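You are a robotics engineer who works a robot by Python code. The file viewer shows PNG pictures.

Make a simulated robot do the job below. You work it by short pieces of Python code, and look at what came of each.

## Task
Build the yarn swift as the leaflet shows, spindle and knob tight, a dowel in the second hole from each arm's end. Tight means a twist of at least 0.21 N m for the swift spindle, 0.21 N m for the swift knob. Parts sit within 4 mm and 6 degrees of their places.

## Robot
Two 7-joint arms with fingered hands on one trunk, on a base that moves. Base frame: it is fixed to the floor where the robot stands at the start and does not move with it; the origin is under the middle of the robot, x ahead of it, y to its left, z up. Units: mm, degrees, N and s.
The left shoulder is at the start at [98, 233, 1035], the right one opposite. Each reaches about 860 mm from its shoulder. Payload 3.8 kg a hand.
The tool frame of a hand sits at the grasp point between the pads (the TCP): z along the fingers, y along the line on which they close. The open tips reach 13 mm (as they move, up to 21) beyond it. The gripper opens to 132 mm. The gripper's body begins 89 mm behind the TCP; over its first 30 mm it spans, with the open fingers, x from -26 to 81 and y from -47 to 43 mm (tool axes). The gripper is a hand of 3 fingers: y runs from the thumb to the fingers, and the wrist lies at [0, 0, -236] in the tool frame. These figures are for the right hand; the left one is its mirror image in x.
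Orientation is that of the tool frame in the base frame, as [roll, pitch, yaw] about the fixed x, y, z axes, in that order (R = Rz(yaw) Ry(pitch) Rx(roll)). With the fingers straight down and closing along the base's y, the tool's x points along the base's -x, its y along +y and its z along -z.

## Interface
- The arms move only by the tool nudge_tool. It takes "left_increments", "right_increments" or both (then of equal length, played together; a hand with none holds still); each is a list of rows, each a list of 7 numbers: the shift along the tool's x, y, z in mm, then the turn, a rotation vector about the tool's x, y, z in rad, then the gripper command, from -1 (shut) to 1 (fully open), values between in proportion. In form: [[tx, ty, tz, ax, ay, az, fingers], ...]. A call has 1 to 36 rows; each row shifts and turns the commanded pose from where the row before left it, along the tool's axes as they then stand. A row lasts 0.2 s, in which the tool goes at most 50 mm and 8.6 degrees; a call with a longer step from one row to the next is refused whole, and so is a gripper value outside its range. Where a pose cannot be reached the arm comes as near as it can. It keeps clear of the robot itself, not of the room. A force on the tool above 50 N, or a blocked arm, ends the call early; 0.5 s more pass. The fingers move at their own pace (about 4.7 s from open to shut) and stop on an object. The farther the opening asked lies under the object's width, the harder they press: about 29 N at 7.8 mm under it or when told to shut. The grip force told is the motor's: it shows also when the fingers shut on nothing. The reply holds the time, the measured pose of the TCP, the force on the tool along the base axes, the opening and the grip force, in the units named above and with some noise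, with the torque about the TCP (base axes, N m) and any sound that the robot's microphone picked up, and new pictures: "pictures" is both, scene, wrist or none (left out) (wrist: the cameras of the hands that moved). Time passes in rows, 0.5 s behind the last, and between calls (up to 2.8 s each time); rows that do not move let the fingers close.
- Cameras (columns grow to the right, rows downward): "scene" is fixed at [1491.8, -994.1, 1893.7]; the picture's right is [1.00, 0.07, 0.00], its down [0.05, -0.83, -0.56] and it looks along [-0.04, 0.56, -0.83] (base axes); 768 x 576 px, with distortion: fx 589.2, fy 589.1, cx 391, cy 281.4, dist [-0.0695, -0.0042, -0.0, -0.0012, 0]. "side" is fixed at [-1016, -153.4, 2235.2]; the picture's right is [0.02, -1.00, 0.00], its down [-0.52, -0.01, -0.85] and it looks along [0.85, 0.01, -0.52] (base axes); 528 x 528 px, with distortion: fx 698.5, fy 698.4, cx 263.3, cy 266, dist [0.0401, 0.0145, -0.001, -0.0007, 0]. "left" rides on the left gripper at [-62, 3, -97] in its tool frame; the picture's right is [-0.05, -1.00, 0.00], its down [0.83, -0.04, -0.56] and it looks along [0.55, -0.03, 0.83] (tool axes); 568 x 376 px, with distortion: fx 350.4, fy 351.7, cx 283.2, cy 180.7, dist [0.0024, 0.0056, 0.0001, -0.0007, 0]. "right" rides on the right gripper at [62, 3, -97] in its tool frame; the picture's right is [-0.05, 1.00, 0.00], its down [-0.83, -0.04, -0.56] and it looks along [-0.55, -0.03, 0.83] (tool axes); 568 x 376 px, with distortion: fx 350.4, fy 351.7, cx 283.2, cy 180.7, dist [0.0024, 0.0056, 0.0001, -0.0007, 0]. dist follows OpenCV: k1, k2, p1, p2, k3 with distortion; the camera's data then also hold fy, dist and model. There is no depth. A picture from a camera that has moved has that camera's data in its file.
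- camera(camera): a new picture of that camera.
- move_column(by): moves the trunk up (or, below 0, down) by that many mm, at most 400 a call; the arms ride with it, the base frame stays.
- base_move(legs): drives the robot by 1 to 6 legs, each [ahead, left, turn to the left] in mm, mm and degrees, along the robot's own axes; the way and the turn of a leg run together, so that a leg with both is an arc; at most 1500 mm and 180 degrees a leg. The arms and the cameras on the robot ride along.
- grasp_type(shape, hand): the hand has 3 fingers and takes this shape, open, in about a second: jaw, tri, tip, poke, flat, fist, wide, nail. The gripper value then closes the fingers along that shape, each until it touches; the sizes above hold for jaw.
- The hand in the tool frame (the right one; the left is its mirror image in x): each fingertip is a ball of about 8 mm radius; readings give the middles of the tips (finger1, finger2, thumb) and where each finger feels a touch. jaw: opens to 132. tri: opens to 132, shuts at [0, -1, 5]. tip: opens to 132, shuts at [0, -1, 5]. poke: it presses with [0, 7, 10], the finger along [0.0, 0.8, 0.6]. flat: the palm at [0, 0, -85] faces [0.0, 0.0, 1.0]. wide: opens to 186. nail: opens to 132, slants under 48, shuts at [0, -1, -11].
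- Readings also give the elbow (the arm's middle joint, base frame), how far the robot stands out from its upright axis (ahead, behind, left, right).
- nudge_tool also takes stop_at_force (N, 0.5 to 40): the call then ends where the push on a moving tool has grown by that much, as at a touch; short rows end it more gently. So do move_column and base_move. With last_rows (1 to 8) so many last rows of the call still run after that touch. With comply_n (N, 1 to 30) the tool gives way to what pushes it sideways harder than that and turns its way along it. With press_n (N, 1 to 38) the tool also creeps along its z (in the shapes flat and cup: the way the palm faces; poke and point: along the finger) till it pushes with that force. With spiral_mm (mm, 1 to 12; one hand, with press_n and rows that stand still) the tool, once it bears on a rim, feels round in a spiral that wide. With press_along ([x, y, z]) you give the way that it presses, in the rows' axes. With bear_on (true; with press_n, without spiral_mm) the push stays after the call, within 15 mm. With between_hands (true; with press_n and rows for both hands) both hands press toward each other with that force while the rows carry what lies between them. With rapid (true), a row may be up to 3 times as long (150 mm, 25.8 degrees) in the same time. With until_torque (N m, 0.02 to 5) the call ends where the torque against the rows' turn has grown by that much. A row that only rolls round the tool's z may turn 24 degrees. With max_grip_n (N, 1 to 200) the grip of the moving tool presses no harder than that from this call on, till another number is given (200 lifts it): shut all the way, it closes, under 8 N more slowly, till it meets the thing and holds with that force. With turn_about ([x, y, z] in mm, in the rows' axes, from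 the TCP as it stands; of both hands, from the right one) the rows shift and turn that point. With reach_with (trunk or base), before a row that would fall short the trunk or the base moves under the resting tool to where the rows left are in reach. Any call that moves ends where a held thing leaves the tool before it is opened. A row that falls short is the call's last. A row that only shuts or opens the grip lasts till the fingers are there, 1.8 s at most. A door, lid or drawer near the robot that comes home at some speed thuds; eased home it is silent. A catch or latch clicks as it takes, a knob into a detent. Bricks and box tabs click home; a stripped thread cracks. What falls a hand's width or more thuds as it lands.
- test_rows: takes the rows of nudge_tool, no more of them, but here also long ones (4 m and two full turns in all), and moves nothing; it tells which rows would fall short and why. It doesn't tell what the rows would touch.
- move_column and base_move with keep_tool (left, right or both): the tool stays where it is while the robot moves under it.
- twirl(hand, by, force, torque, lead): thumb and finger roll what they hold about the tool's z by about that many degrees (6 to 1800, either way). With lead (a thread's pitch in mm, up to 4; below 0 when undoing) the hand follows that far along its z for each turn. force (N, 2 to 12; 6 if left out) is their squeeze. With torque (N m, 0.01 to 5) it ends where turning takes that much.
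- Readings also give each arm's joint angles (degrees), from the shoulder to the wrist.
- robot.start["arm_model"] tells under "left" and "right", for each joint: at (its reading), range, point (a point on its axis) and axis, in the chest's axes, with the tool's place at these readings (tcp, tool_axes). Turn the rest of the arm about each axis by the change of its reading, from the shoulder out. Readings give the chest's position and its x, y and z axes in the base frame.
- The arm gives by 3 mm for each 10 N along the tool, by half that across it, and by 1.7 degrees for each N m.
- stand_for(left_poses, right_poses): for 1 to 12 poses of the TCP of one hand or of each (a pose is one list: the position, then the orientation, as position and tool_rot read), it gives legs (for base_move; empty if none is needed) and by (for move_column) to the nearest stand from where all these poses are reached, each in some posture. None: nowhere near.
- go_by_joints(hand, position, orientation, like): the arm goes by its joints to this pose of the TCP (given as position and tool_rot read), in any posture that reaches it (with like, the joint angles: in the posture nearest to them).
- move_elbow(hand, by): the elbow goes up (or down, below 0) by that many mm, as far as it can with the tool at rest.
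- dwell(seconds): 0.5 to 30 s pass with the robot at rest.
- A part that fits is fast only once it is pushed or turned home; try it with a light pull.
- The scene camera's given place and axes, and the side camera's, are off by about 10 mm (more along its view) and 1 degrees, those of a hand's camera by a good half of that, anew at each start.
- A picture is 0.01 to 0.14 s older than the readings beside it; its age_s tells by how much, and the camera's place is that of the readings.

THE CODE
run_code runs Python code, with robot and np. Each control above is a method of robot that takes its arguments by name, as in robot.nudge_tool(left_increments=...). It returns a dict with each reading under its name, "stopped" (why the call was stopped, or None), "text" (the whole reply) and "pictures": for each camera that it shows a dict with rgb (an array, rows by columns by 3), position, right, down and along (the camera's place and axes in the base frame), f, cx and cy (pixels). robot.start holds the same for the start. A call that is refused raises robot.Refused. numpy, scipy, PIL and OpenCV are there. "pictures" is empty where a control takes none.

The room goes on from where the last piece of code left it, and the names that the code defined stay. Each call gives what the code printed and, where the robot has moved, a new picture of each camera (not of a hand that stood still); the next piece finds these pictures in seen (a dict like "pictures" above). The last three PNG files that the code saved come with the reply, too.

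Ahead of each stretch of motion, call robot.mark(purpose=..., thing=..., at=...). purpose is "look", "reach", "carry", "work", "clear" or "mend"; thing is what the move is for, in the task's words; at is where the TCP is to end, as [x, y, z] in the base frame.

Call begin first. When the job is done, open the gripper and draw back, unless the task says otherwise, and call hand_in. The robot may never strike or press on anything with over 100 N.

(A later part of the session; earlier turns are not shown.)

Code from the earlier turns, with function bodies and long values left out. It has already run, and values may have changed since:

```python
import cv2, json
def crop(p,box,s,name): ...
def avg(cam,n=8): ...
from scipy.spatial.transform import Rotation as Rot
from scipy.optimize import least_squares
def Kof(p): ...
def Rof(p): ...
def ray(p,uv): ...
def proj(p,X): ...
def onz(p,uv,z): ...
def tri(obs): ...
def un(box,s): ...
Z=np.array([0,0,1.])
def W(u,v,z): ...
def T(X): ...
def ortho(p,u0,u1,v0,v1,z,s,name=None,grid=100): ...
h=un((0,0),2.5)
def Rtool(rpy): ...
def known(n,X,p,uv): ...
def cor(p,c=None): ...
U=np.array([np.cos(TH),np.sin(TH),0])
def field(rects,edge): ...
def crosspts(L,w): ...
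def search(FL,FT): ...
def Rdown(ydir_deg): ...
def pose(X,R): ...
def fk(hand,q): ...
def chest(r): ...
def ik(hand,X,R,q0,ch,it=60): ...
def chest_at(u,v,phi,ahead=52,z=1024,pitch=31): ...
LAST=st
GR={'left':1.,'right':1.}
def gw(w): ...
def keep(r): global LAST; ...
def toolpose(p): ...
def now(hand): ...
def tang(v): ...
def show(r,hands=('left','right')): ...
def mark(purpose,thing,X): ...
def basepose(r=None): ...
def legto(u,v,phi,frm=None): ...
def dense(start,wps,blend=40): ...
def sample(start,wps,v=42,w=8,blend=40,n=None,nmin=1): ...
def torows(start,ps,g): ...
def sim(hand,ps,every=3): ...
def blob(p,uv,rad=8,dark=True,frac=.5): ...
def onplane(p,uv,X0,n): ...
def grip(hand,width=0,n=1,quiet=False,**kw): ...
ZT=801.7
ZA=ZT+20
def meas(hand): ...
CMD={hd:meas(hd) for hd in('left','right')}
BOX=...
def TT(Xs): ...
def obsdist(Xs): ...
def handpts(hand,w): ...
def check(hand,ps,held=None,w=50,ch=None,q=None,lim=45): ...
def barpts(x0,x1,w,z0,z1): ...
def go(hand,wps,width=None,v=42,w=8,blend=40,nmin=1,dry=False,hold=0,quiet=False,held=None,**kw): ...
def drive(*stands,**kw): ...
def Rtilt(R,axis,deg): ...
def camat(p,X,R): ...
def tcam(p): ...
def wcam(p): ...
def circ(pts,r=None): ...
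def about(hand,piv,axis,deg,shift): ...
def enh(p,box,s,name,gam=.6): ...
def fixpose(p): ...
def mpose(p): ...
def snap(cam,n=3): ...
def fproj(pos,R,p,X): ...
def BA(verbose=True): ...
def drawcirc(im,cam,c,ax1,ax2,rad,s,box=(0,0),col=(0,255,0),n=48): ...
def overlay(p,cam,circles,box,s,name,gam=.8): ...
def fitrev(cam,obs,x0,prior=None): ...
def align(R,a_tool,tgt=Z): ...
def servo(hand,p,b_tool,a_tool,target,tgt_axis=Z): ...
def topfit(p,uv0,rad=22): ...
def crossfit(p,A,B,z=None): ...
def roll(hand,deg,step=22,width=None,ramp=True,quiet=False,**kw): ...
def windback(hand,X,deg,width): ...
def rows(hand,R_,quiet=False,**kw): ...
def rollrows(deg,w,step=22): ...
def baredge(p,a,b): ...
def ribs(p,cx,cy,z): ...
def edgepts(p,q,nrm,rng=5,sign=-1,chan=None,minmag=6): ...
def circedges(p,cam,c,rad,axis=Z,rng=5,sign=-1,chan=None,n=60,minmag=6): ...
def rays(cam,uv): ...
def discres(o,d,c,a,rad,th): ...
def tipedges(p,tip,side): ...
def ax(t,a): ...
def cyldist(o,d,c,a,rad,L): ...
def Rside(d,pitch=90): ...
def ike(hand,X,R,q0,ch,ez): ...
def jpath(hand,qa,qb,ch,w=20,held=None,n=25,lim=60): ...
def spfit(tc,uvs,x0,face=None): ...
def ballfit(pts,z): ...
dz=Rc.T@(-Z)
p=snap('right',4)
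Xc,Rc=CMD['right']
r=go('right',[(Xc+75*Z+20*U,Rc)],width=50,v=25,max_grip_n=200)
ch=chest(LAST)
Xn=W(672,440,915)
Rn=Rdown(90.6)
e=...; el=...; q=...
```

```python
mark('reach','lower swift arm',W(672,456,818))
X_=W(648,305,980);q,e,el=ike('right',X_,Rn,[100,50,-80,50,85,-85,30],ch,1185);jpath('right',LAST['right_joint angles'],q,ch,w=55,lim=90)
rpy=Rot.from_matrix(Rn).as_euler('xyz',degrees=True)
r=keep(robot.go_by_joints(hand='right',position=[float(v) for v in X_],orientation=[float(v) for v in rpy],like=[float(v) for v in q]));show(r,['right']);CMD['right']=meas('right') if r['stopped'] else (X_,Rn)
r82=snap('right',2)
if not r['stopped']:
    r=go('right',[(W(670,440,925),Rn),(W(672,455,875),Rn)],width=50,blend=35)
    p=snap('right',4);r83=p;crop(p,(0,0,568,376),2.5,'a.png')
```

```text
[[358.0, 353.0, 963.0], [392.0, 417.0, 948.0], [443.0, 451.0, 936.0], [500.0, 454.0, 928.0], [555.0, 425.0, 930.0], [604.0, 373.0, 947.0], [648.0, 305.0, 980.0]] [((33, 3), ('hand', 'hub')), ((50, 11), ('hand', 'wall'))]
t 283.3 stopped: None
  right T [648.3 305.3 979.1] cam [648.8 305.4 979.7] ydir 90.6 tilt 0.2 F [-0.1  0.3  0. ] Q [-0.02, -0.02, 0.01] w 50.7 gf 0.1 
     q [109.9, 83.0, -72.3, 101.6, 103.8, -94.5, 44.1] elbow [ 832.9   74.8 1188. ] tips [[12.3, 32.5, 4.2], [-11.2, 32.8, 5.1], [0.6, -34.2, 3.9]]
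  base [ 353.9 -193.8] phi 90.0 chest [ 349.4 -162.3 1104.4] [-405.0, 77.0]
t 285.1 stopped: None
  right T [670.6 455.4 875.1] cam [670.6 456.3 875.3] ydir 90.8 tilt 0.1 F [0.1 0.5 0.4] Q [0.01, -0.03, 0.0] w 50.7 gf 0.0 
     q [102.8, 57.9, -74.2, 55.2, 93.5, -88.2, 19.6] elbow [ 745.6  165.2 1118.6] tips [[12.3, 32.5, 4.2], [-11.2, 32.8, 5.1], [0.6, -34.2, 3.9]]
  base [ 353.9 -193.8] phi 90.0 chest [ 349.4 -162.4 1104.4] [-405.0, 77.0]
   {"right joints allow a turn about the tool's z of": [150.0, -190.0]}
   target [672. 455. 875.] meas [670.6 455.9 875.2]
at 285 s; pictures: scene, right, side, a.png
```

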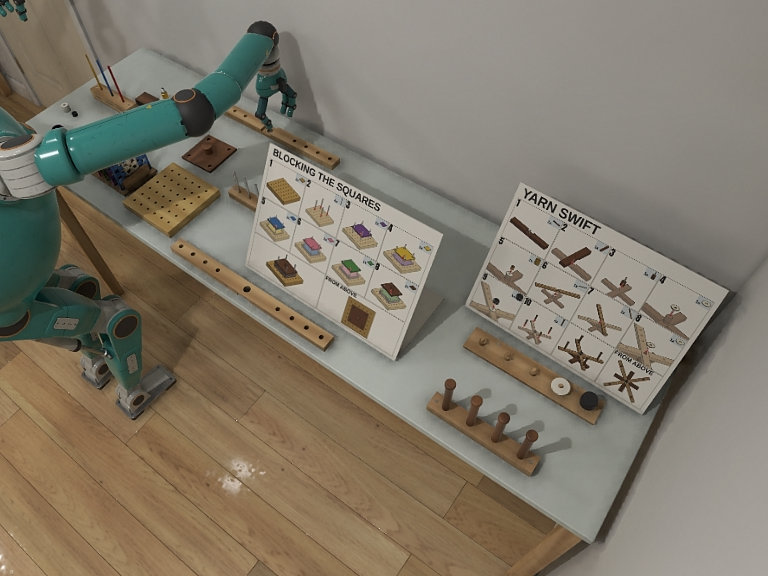

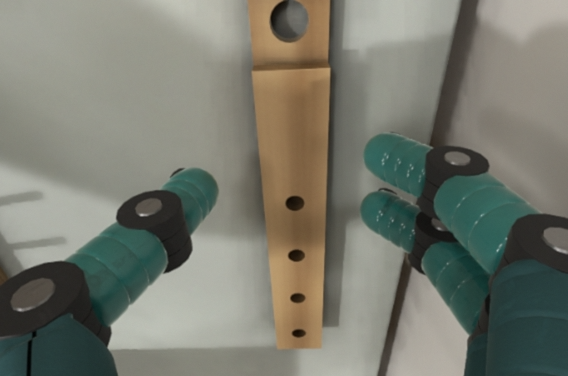

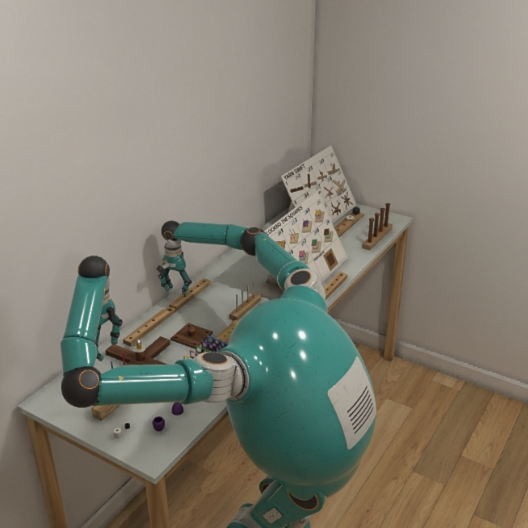

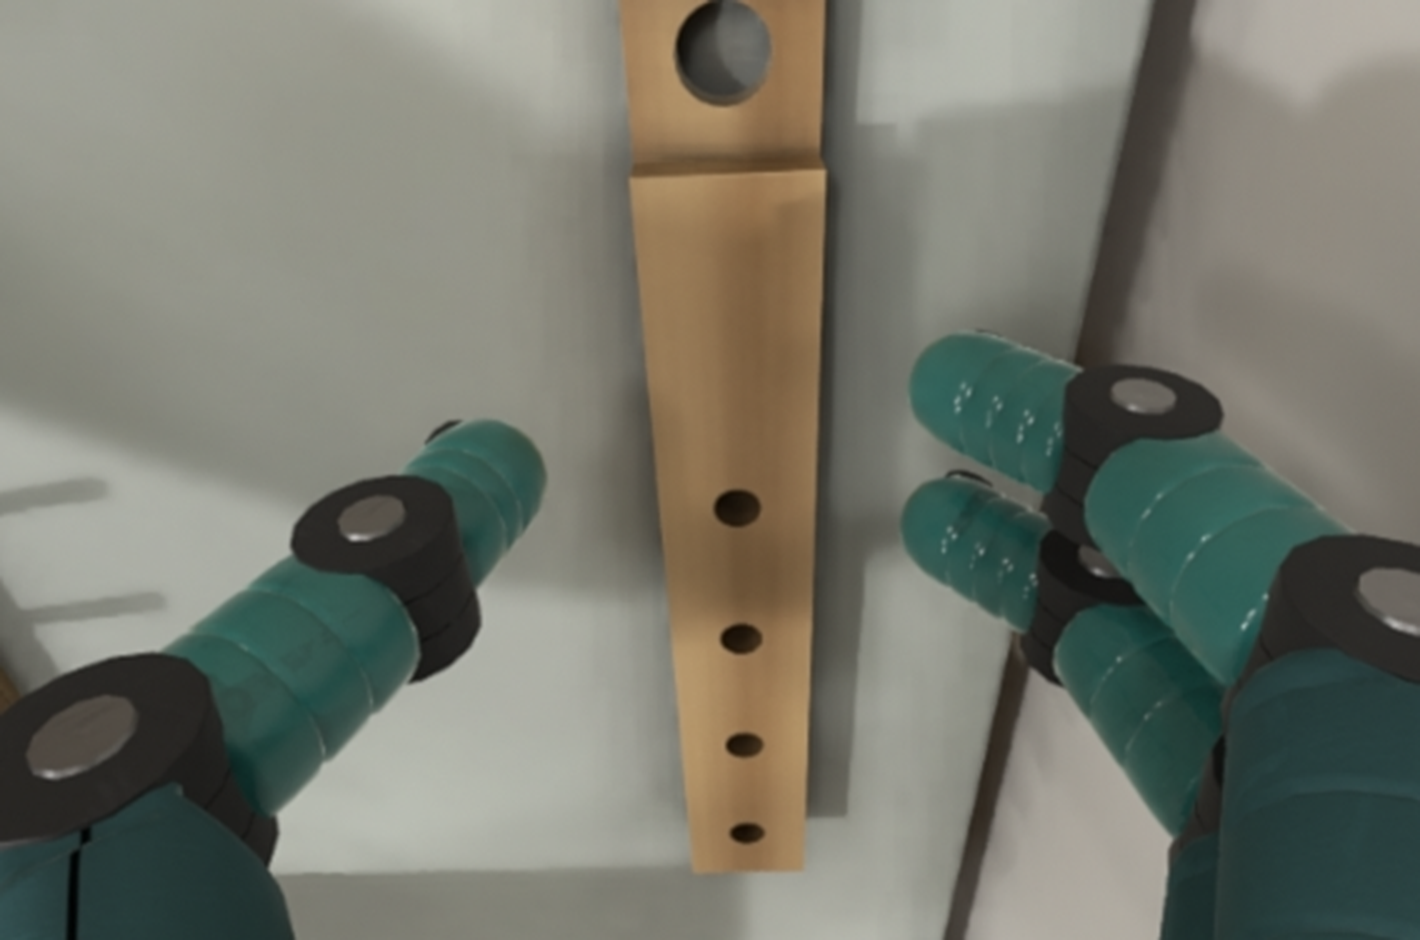

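```python
cam=cor(p)
hs=np.array([T(onz(cam,blob(p,h(*a),rad=13),ZA)) for a in[(737,508),(741,639),(744,745),(747,833)]]);print(hs)
E=circedges(p,cam,onz(cam,h(723,52),ZT+10),8.5,sign=1,rng=4);cc,rr=circ([onz(cam,e_,ZT+10) for e_ in E]);c=T([*cc,0]);print(c,rr)
yaw=np.degrees(np.arctan2(hs[3,1]-c[1],hs[3,0]-c[0]));print(yaw,[T(onz(cam,h(*a),ZA)) for a in[(631,177),(826,169),(693,871),(804,871)]])
Rn=Rdown(90+yaw);tg=W(c[0],c[1],ZT+16)-36*Rn[:,0]
Xn,_=servo('right',p,np.array([0,-.5,0]),None,tg);print(T(Xn))
r=go('right',[(Xn+25*Z,Rn),(Xn,Rn)],v=16,blend=15)
r=grip('right',0,n=2)
p=snap('right',4);r84=p;crop(p,(0,0,568,376),2.5,'a.png')
```

```text
[[715.2 457.8 821.7]
 [754.5 458.3 821.7]
 [794.  458.7 821.7]
 [833.4 459.2 821.7]]
[626.8 456.8   0. ] 8.22867736963314
0.6532556462505865 [array([643.9, 440.7, 821.7]), array([643.5, 474. , 821.7]), array([852.6, 442.9, 821.7]), array([853.3, 476.5, 821.7])]
[664.2 456.9 817.5]
t 286.6 stopped: None
  right T [665.  455.5 817.1] cam [665.7 456.3 818.2] ydir 90.6 tilt 0.0 F [-0.1 -0.1 -0.3] Q [-0.01, 0.01, 0.03] w 50.7 gf 0.0 
     q [97.8, 54.8, -74.0, 53.4, 91.5, -83.1, 19.5] elbow [ 740.5  168.  1090.9] tips [[12.3, 32.5, 4.2], [-11.2, 32.8, 5.1], [0.6, -34.2, 3.9]]
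  base [ 354.  -193.7] phi 90.0 chest [ 349.5 -162.5 1104.4] [-405.0, 77.0]
   {"right joints allow a turn about the tool's z of": [150.0, -190.0]}
   target [664.2 456.9 817.5] meas [665.3 455.9 817.7]
t 288.4 stopped: None
  right T [664.8 455.5 816.8] cam [665.7 456.4 817.9] ydir 90.6 tilt 0.0 F [ 0.5 -0.5 -0.6] Q [0.01, 0.01, -0.01] w 29.8 gf 28.9 
     q [97.7, 54.9, -74.0, 53.5, 91.5, -83.0, 19.6] elbow [ 740.5  168.  1090.9] tips [[12.9, 22.2, 5.2], [-11.9, 23.7, 5.4], [-0.1, -22.3, 3.0]]
  base [ 354.  -193.7] phi 90.0 chest [ 349.5 -162.4 1104.4] [-405.0, 77.0]
   {'left_mean force': [-0.07, -0.15, 0.07], 'right_mean force': [0.02, -0.12, 0.27], 'right_touch': [[11.8, 16.7, 4.6], [-11.6, 16.5, 5.5], [0.0, -16.7, 3.3]], "right joints allow a turn about the tool's z of": [150.0, -190.0]}
at 288 s; pictures: scene, right, side, a.png
```

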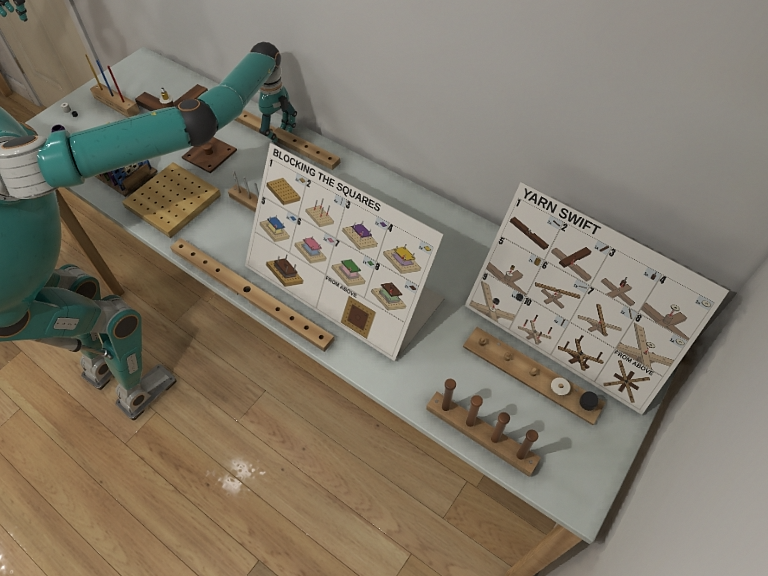

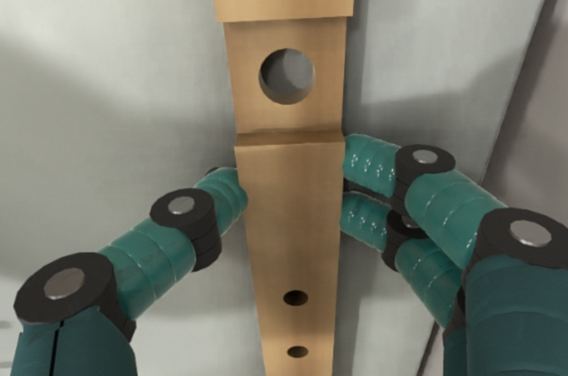

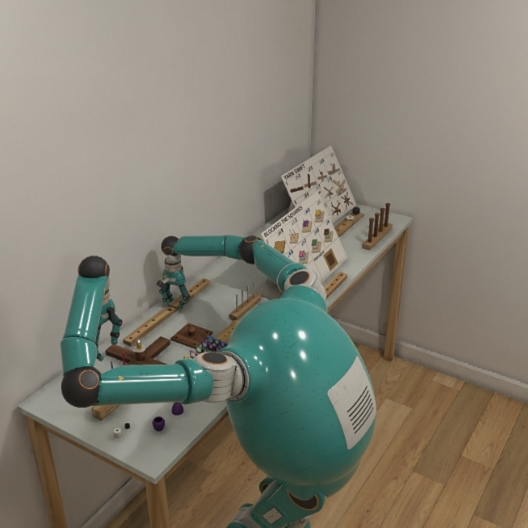

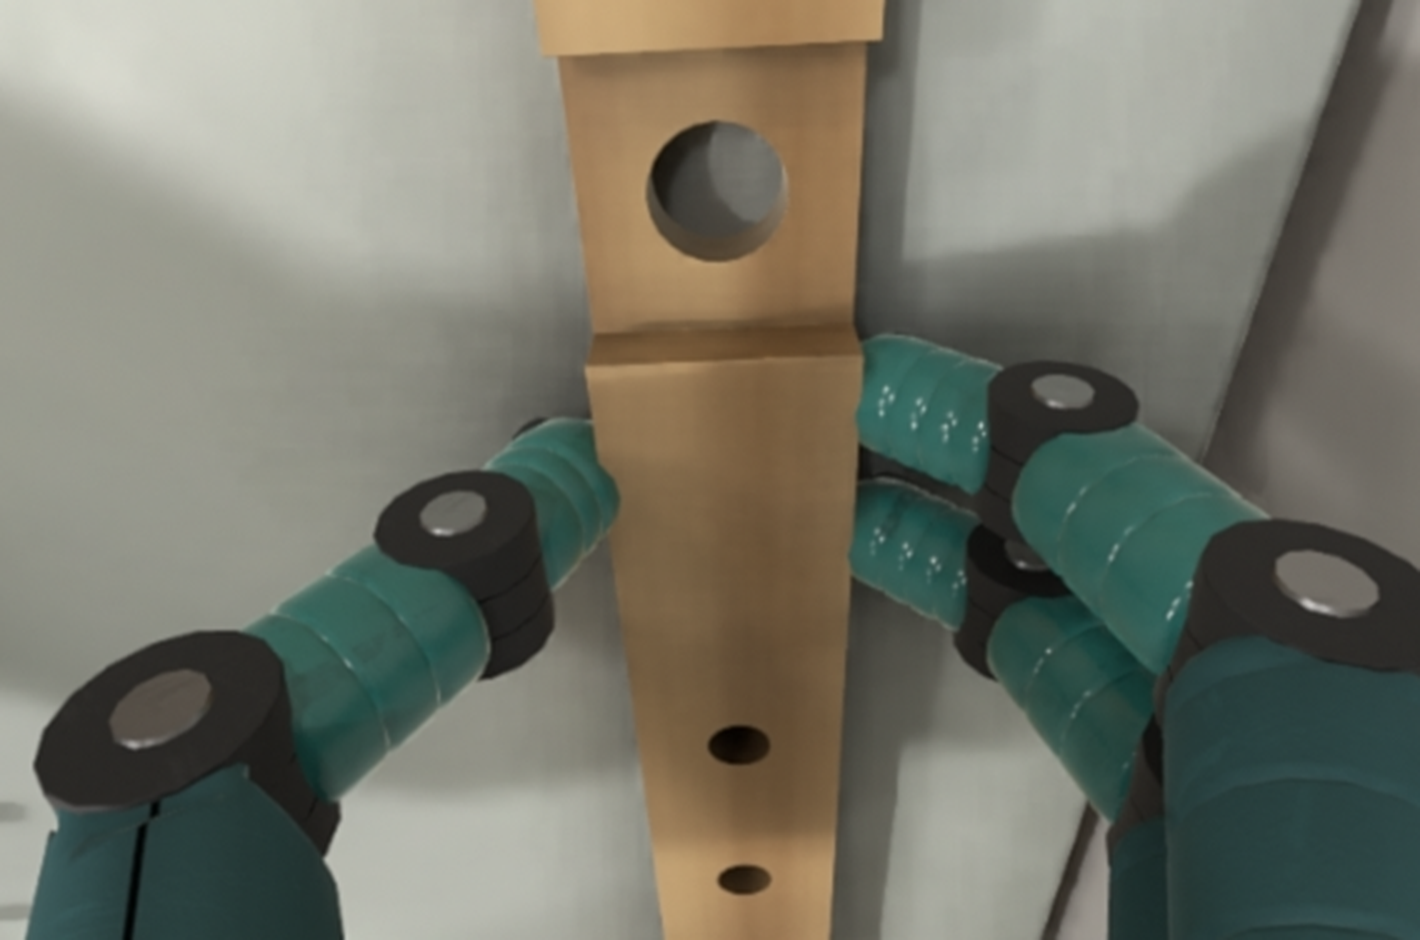

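```python
held=barpts(38.4-230,38.4+230,34,-4,19)
HB=np.array([38.4,0,16.])
def at_hole(u,v,z,ydir): R_=Rdown(ydir);return (W(u,v,z)-R_@HB,R_)
wp=[at_hole(627,454,865,90.6),at_hole(570,372,930,112),at_hole(470,350,932,134),at_hole(347.5,349.3,920,136)]
go('right',wp,dry=True,held=held,blend=45)
crop(r82,(0,0,568,376),2,'a.png')
pp=snap('scene',3);crop(pp,(460,170,740,420),5,'b.png')
```

```text
ikerr 0.3 q [115.  36. -72.  71.  94. -95.  14.] elbow [ 617.4  205.  1146. ] [((3, 9), ('held', 'hub')), ((19, 28), ('held', 'wall')), ((25, 28), ('hand', 'hub')), ((30, 28), ('held', 'needles')), ((32, 0), ('hand', 'wall')), ((34, 19), ('held', 'squares'))]
12 every row is in reach
at 288 s; pictures: scene, side, a.png, b.png
```

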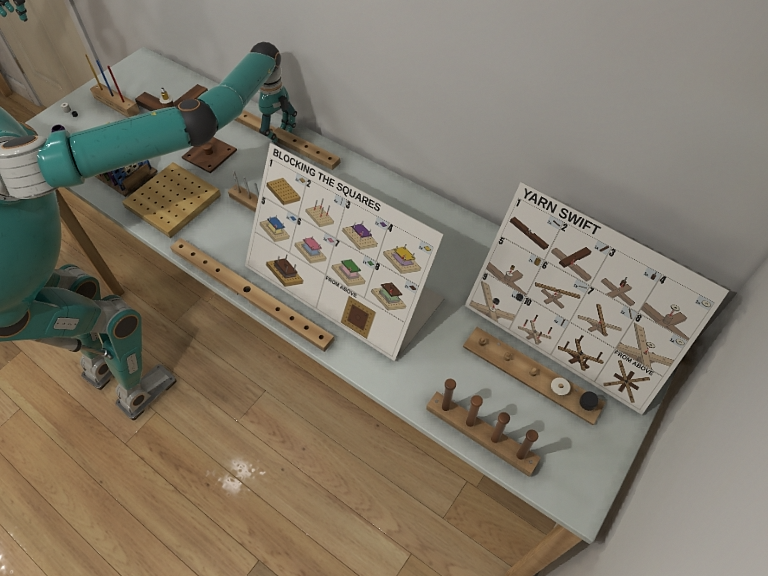

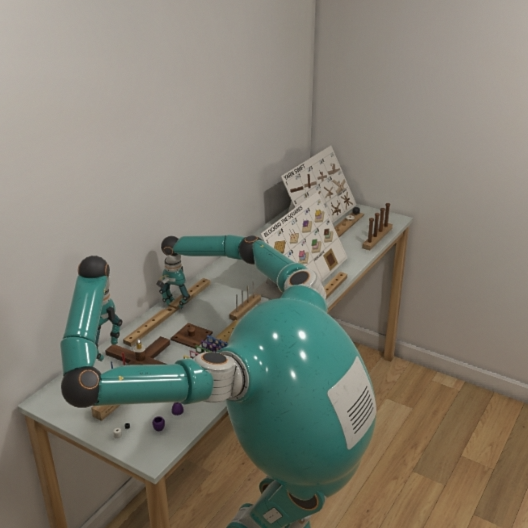

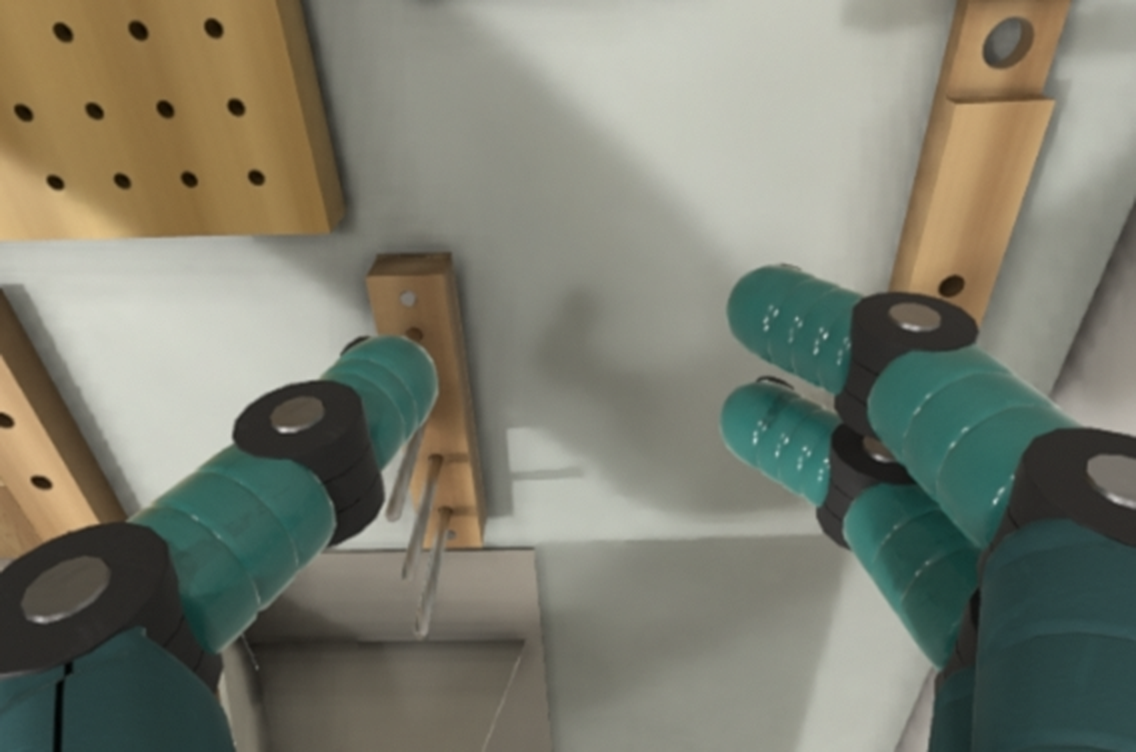

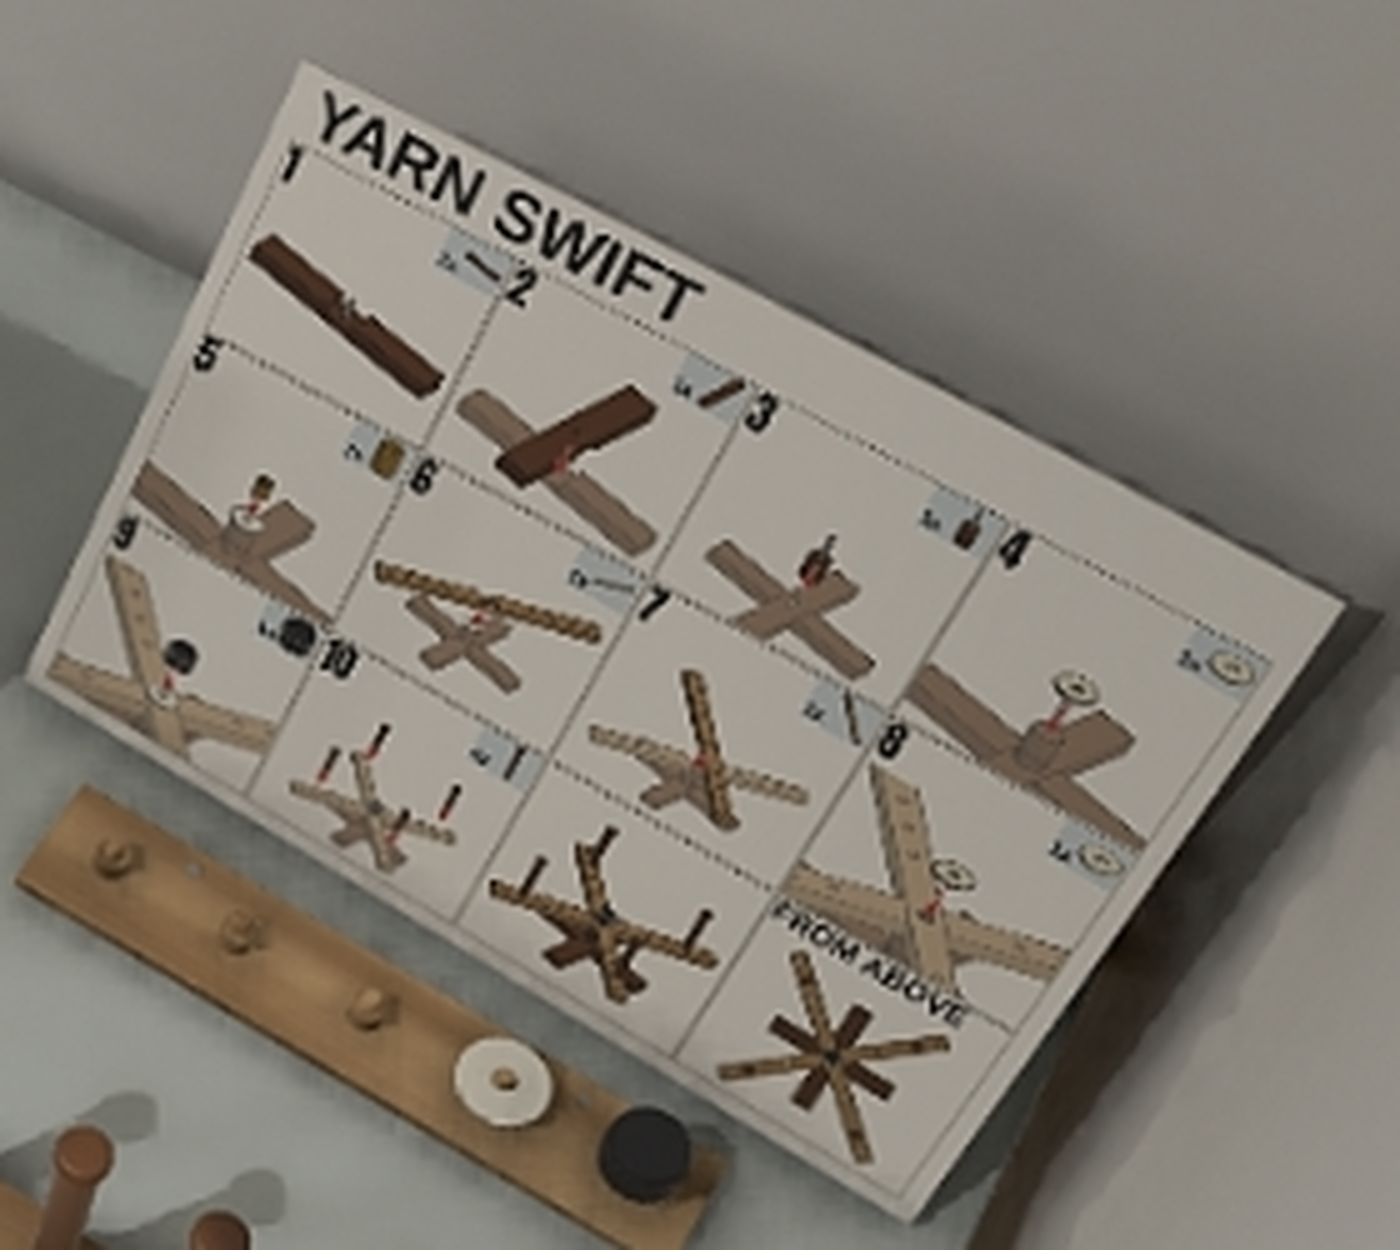

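```python
wp=[at_hole(627,454,875,90.6),at_hole(615,388,935,108),at_hole(500,350,935,133),at_hole(347.5,349.3,918,136)]
go('right',wp,dry=True,held=held,blend=45)
mark('carry','lower swift arm',at_hole(347.5,349.3,863,136)[0])
r=go('right',wp,blend=45,v=34,w=6)
p=snap('right',4);r85=p;crop(p,(0,0,568,376),2.5,'a.png')
```

```text
ikerr 0.3 q [114.  36. -72.  71.  94. -94.  14.] elbow [ 617.6  205.1 1145. ] [((13, 31), ('held', 'hub')), ((19, 31), ('held', 'wall')), ((23, 31), ('hand', 'hub')), ((25, 20), ('held', 'squares')), ((30, 31), ('held', 'needles')), ((32, 0), ('hand', 'wall'))]
13 every row is in reach
t 292.0 stopped: None
  right T [372.7 376.1 933.6] cam [373.3 375.6 934.6] ydir 135.7 tilt 0.2 F [-0.5  0.6 -1.9] Q [0.05, 0.01, 0.0] w 29.8 gf 28.5 
     q [114.7, 36.1, -73.1, 71.5, 94.4, -93.7, 15.0] elbow [ 615.7  204.  1148.8] tips [[12.9, 22.2, 5.2], [-11.9, 22.4, 5.2], [-0.1, -22.3, 3.0]]
  base [ 353.9 -193.8] phi 90.0 chest [ 349.5 -162.4 1106.2] [-405.0, 77.0]
   {'right_touch': [[12.2, 16.8, 4.5], [-11.2, 16.9, 5.0], [0.3, -16.5, 3.4]], "right joints allow a turn about the tool's z of": [160.0, -180.0]}
   target [374.2 376.9 934. ] meas [373.  375.8 934.1]
at 292 s; pictures: scene, right, side, a.png
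```

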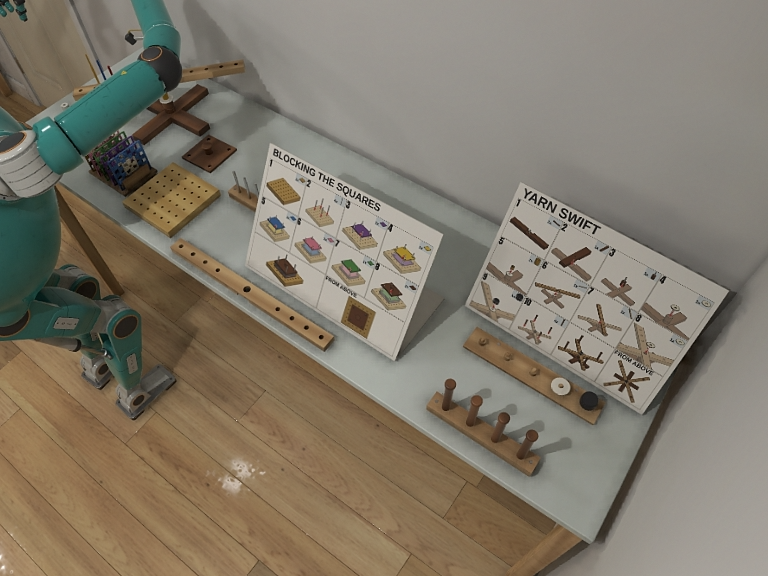

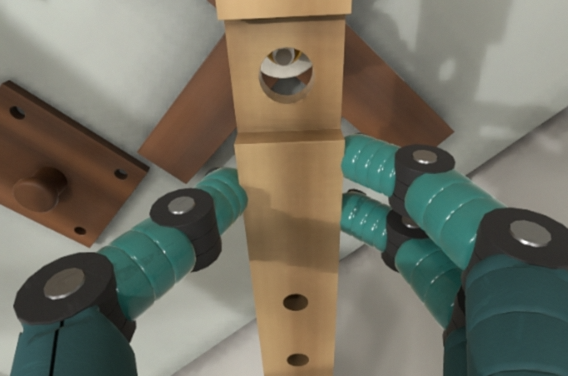

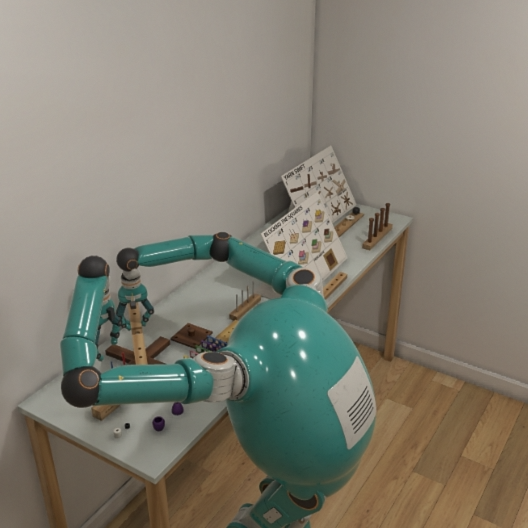

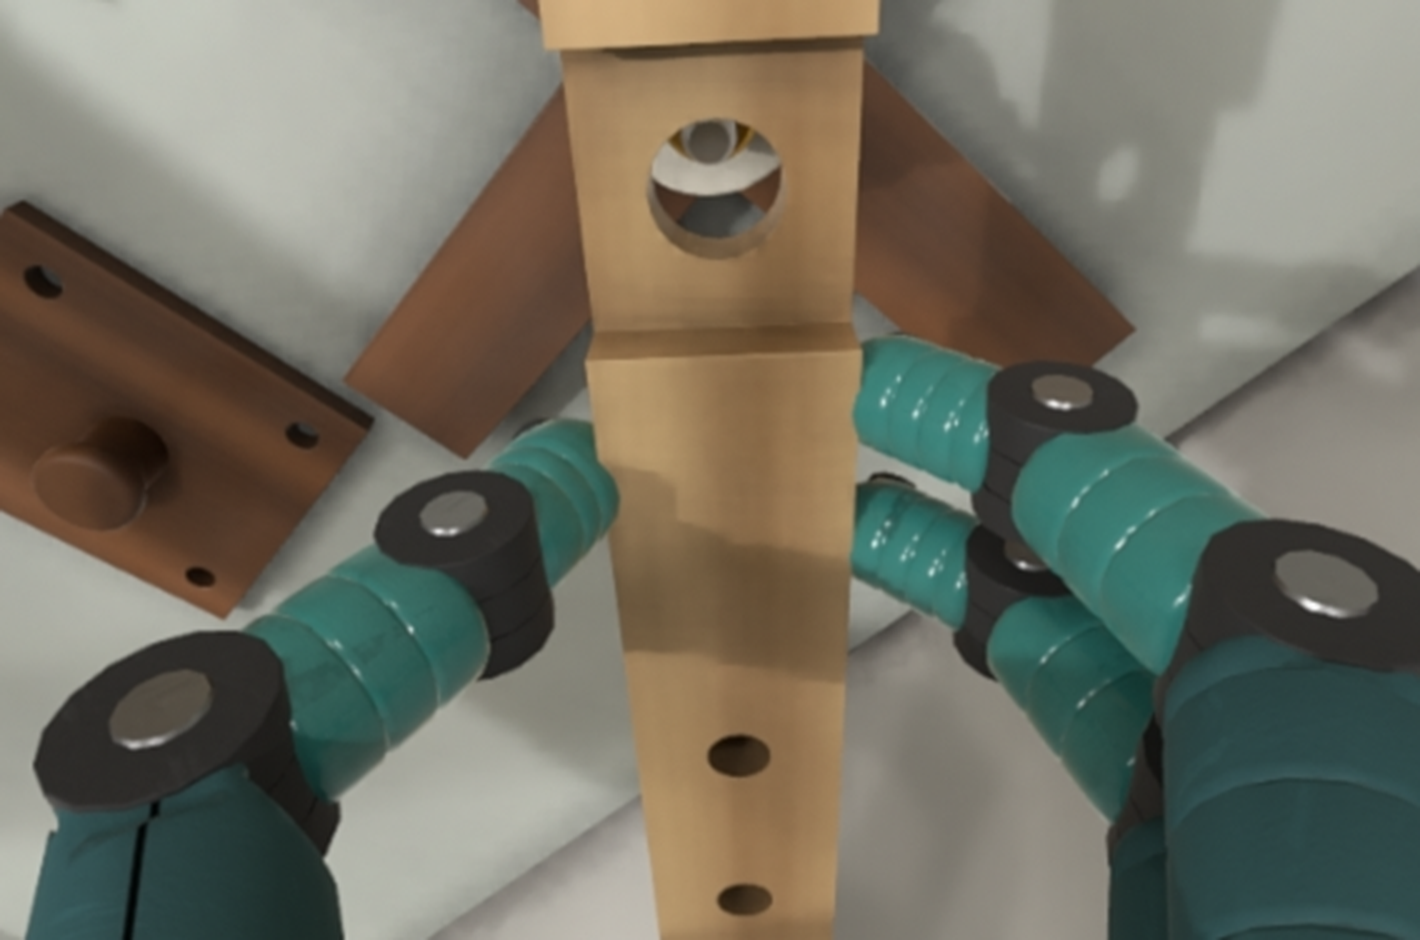

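```python
def corner(p,uv,win=4):
    g=cv2.cvtColor(p['rgb'],cv2.COLOR_RGB2GRAY).astype(np.float32);return np.array(uv)
def holefit(p,uv,z,rad,sign=0,rng=4,chan=None):
    tc=tcam(p);c=onz(tc,uv,z)
    for it in range(2):
        E=circedges(p,tc,c,rad,sign=sign,rng=rng,chan=chan,n=90);P=np.array([onz(tc,e_,z) for e_ in E])[:,:2]
        s=least_squares(lambda x:np.linalg.norm(P-x[:2],axis=1)-x[2],[c[0],c[1],rad],loss='cauchy',f_scale=.08);c=np.r_[s.x[:2],z];rad=s.x[2];rng=2.5
    return c,rad
def barpose(p,model,uvs,pivot=np.array([0,0,4.])):
    tc=tcam(p)
    def f(x):
        P=(model-pivot)@Rot.from_rotvec(np.radians(x[3:])).as_matrix().T+pivot+x[:3]
        return np.r_[(proj(tc,P)-uvs).ravel(),x[:3]*[.5,.5,1],x[3]*.3]
    s=least_squares(f,np.zeros(6));return s.x,Rot.from_rotvec(np.radians(s.x[3:])).as_matrix(),s.fun
t4=tcam(r84);zt=toolpose(r84)[0][2]-ZA;print('top z',zt)
P0=[onz(t4,h(*a),zt) for a in[(542,55),(882,40),(586,367),(861,356)]];print(P0)
c4,r4=holefit(r84,h(717,191),zt+10,8.3,sign=1,chan=[1,0,-.5]);print(c4,r4)
P0+=[c4]+[onz(t4,blob(r84,h(*a),rad=17),zt) for a in[(739,745),(744,880)]];P0=np.array(P0);print(P0[5:])
c5,r5=holefit(p,h(715,188),zt+12,8.3,sign=1,chan=[1,0,-1]);print(c5,r5)
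uvs=np.array([h(*a) for a in[(546,49),(878,34),(587,361),(859,349)]]+[np.ravel(proj(tcam(p),c5))]+[blob(p,h(*a),rad=17) for a in[(739,756),(744,900)]])
x,Q,e_=barpose(p,P0,uvs);print(x.round(2).tolist(),e_.round(1).tolist())
crop(p,(250,35,325,110),12,'a.png')
```

```text
top z -4.35466161465888
[array([ 55.8, -16.2,  -4.4]), array([55.7, 17. , -4.4]), array([ 21.4, -16.1,  -4.4]), array([21.5, 16.7, -4.4])]
[38.3  0.3  5.6] 8.291951010273442
[[-48.9   0.5  -4.4]
 [-88.    0.5  -4.4]]
[37.9  0.3  7.6] 8.402341223507205
[-0.21, -0.06, 0.16, 0.29, -2.75, 0.03] [0.2, -0.2, -0.2, -0.1, -0.0, 0.1, 0.2, 0.3, -0.1, -0.0, 0.1, -0.2, -0.1, 0.1, -0.1, -0.0, 0.2, 0.1]
at 292 s; pictures: a.png
```

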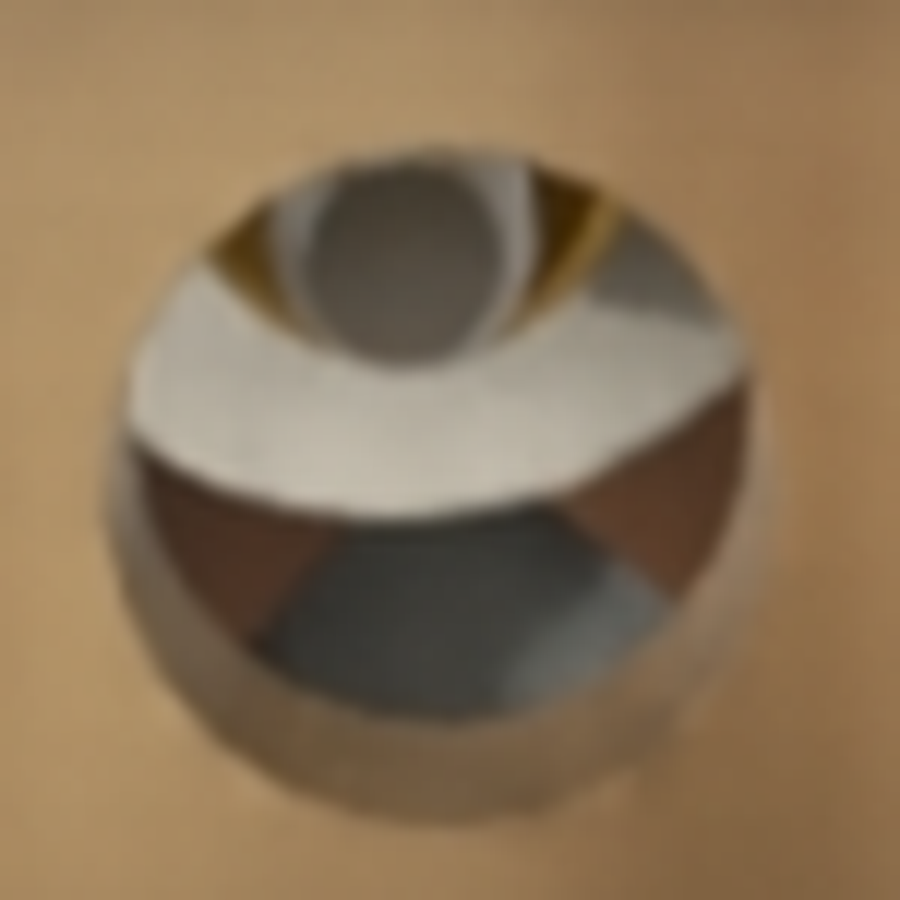

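```python
piv=np.array([0,0,4.]);HB=Q@(c4+[0,0,10]-piv)+piv+x[:3];AB=Q@np.array([0,0,-1.])
ST=onz(cor(p),un((250,35,325,110),12)(405,265),ZT+99);X,R=toolpose(p);print(T(ST),R.T@(ST-X),HB)
Xn,Rn=servo('right',p,HB,AB,ST-13*Z)
r=go('right',[(Xn+8*Z,Rn),(Xn,Rn)],v=9,w=1,blend=6)
p=snap('right',4);r86=p;crop(p,(0,0,568,376),2.5,'a.png');crop(p,(250,35,325,110),12,'b.png')
```

```text
[347.6 348.7 900.7] [37.2 -0.9 33.3] [37.5  0.2 17.6]
t 293.7 stopped: None
  right T [375.6 378.  904.7] cam [375.8 377.4 905.6] ydir 135.8 tilt 2.8 F [-0.5  0.1 -2.4] Q [0.04, -0.05, -0.03] w 29.8 gf 28.4 
     q [111.0, 36.2, -72.6, 70.7, 94.2, -91.2, 13.1] elbow [ 618.7  205.9 1130.8] tips [[12.9, 22.2, 5.2], [-11.9, 22.4, 5.2], [-0.1, -22.3, 3.0]]
  base [ 353.9 -193.8] phi 90.0 chest [ 349.6 -162.4 1106.2] [-405.0, 77.0]
   {'right_touch': [[12.2, 16.3, 5.6], [-12.4, 17.0, 4.6], [-0.1, -17.0, 3.0]], "right joints allow a turn about the tool's z of": [160.0, -180.0]}
   target [375.7 377.  903.4] meas [375.7 377.7 905.1]
at 294 s; pictures: scene, right, side, a.png, b.png
```

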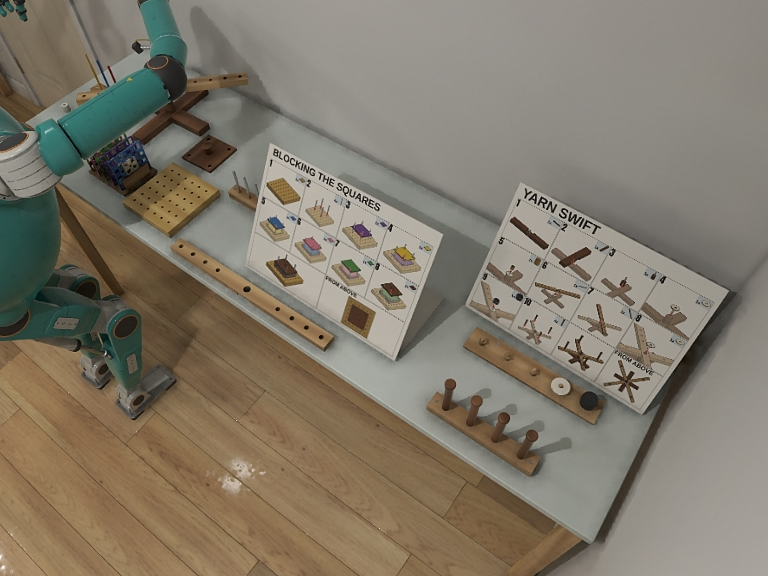

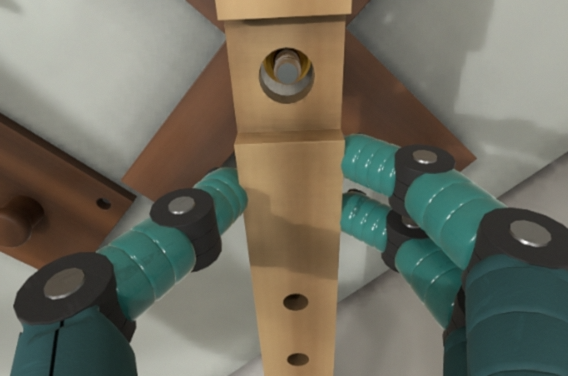

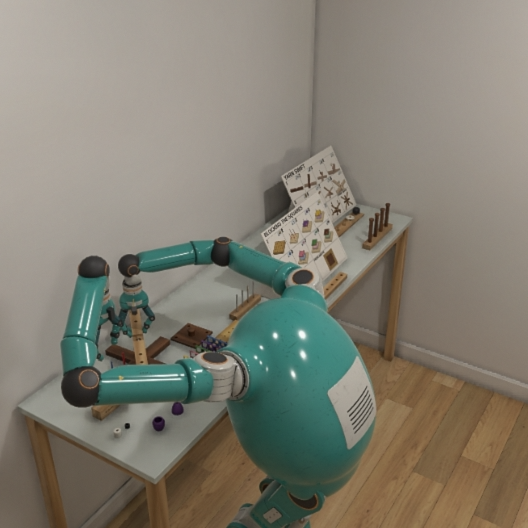

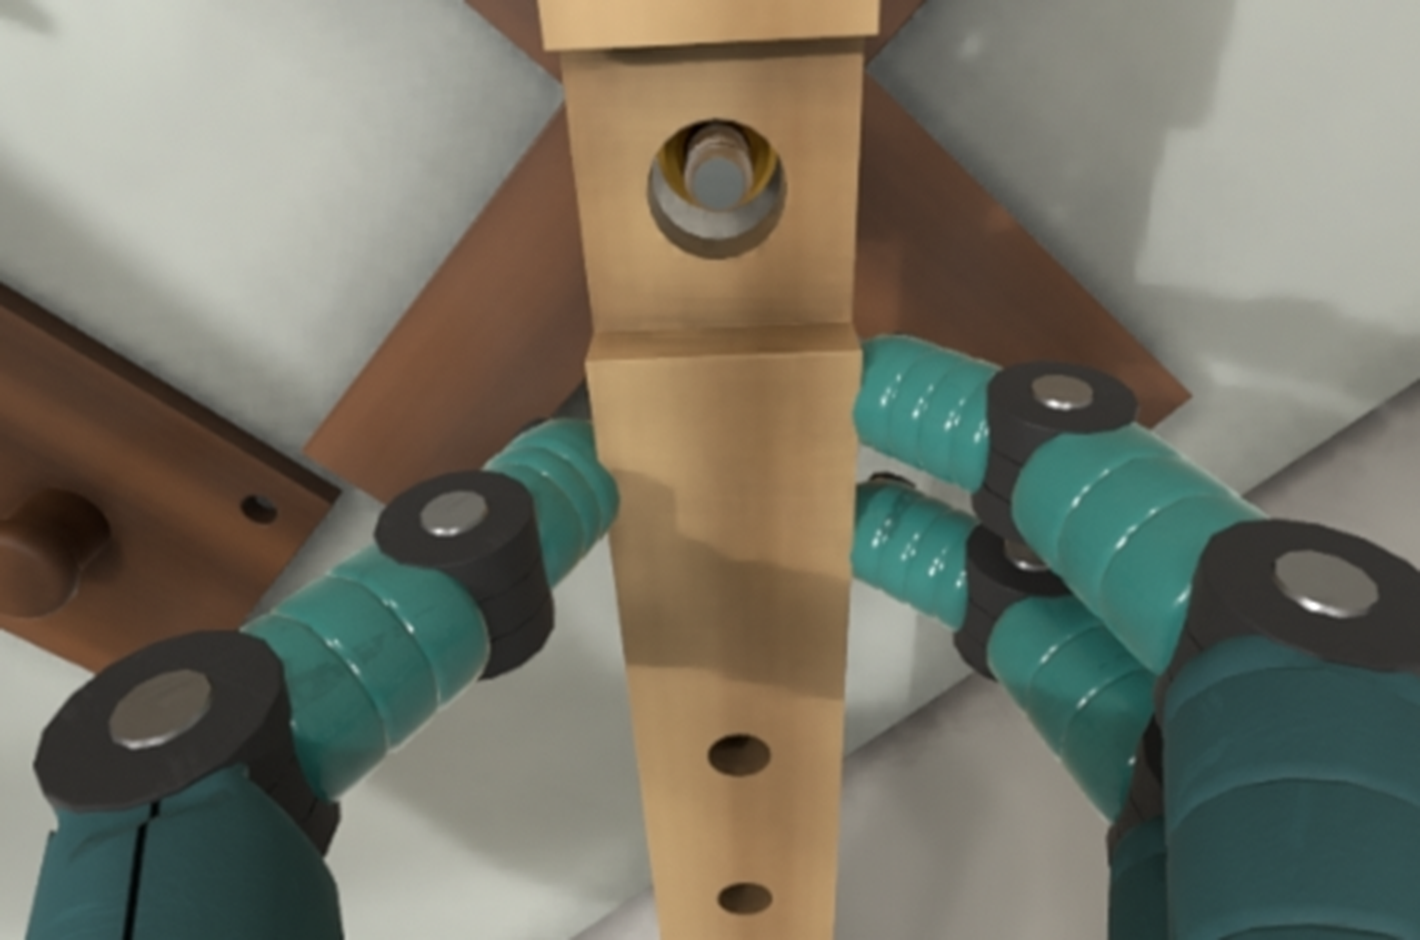

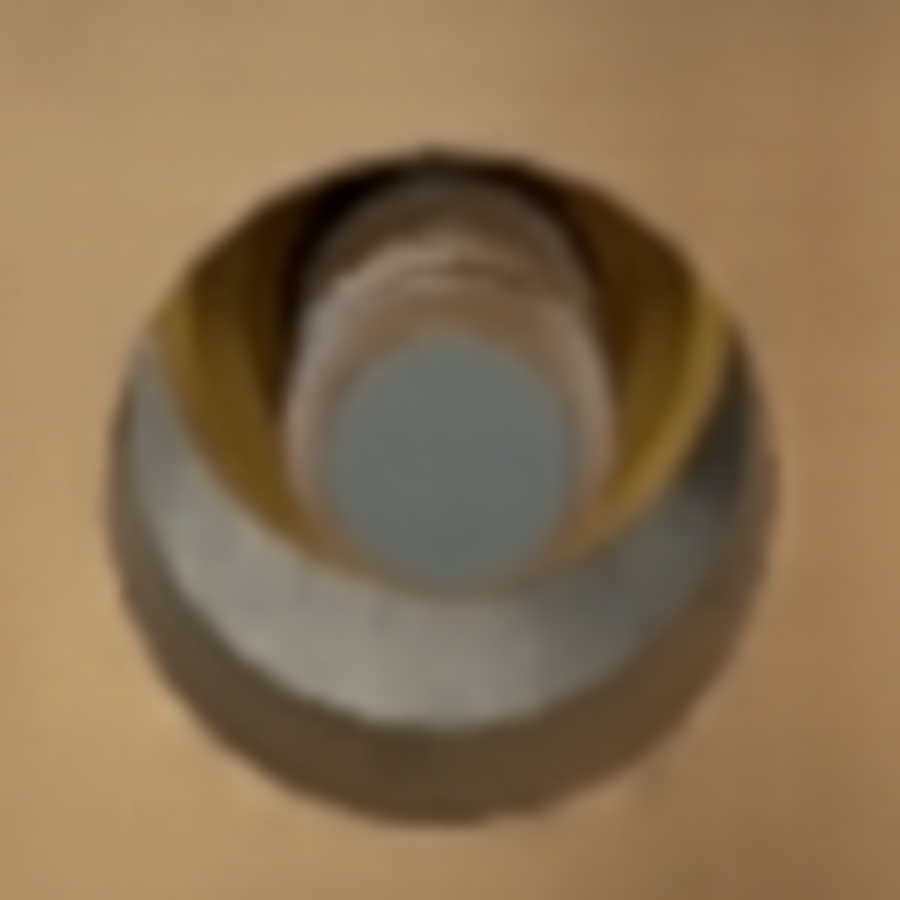

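```python
u_=un((250,35,325,110),12);cam=cor(p);X,R=toolpose(p)
ST=onz(cam,u_(451,457),ZT+99);cc,e_=circ([onz(cam,u_(*a),ZT+81) for a in[(152,340),(200,460),(300,555),(600,555),(690,460),(735,330)]],8.0)
print(T(ST),T([*cc,0]),e_,T(X+R@HB),R@AB)
tg=np.r_[(ST[:2]+cc)/2,ZT+84]
Xn,Rn=servo('right',p,HB,None,tg)
r=go('right',[(Xn,Rn),(Xn-23.5*Z,Rn)],v=2.5,blend=1,stop_at_force=2.5)
p=snap('right',4);r87=p;crop(p,(150,0,420,376),3,'a.png');X,R=toolpose(p);print(T(X+R@HB)-[0,0,ZT])
```

```text
[347.6 349.6 900.7] [348.1 350.    0. ] 0.3376809012377553 [348.8 350.4 889.4] [ 0. -0.  1.]
t 296.7 stopped: stopped in row 13 (right hand): the force on the tool changed by as much as was asked; the commanded pose now lies on the row's line, as far along as the tool got
  right T [375.1 376.8 880.5] cam [375.5 377.1 879.9] ydir 135.8 tilt 2.8 F [-0.  -0.4 -1.7] Q [0.05, -0.04, -0.01] w 29.9 gf 28.9 
     q [109.4, 35.7, -74.3, 70.9, 93.5, -88.6, 13.1] elbow [ 622.5  204.4 1118. ] tips [[12.9, 22.2, 5.2], [-11.9, 22.4, 5.2], [-0.1, -22.3, 3.0]]
  base [ 353.9 -193.8] phi 90.0 chest [ 349.7 -162.5 1106.3] [-405.0, 77.0]
   {'right_touch': [[12.2, 16.3, 4.8], [-12.1, 17.1, 4.6], [0.3, -18.2, 3.2]], "right joints allow a turn about the tool's z of": [160.0, -180.0], 'stopped in row 13 (right hand)': "the force on the tool changed by as much as was asked; the commanded pose now lies on the row's line, as far along as the tool got"}
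   target [374.7 376.4 876.3] meas [375.3 376.9 880.2]
[348.4 349.7  62.7]
at 297 s; pictures: scene, right, side, a.png
```

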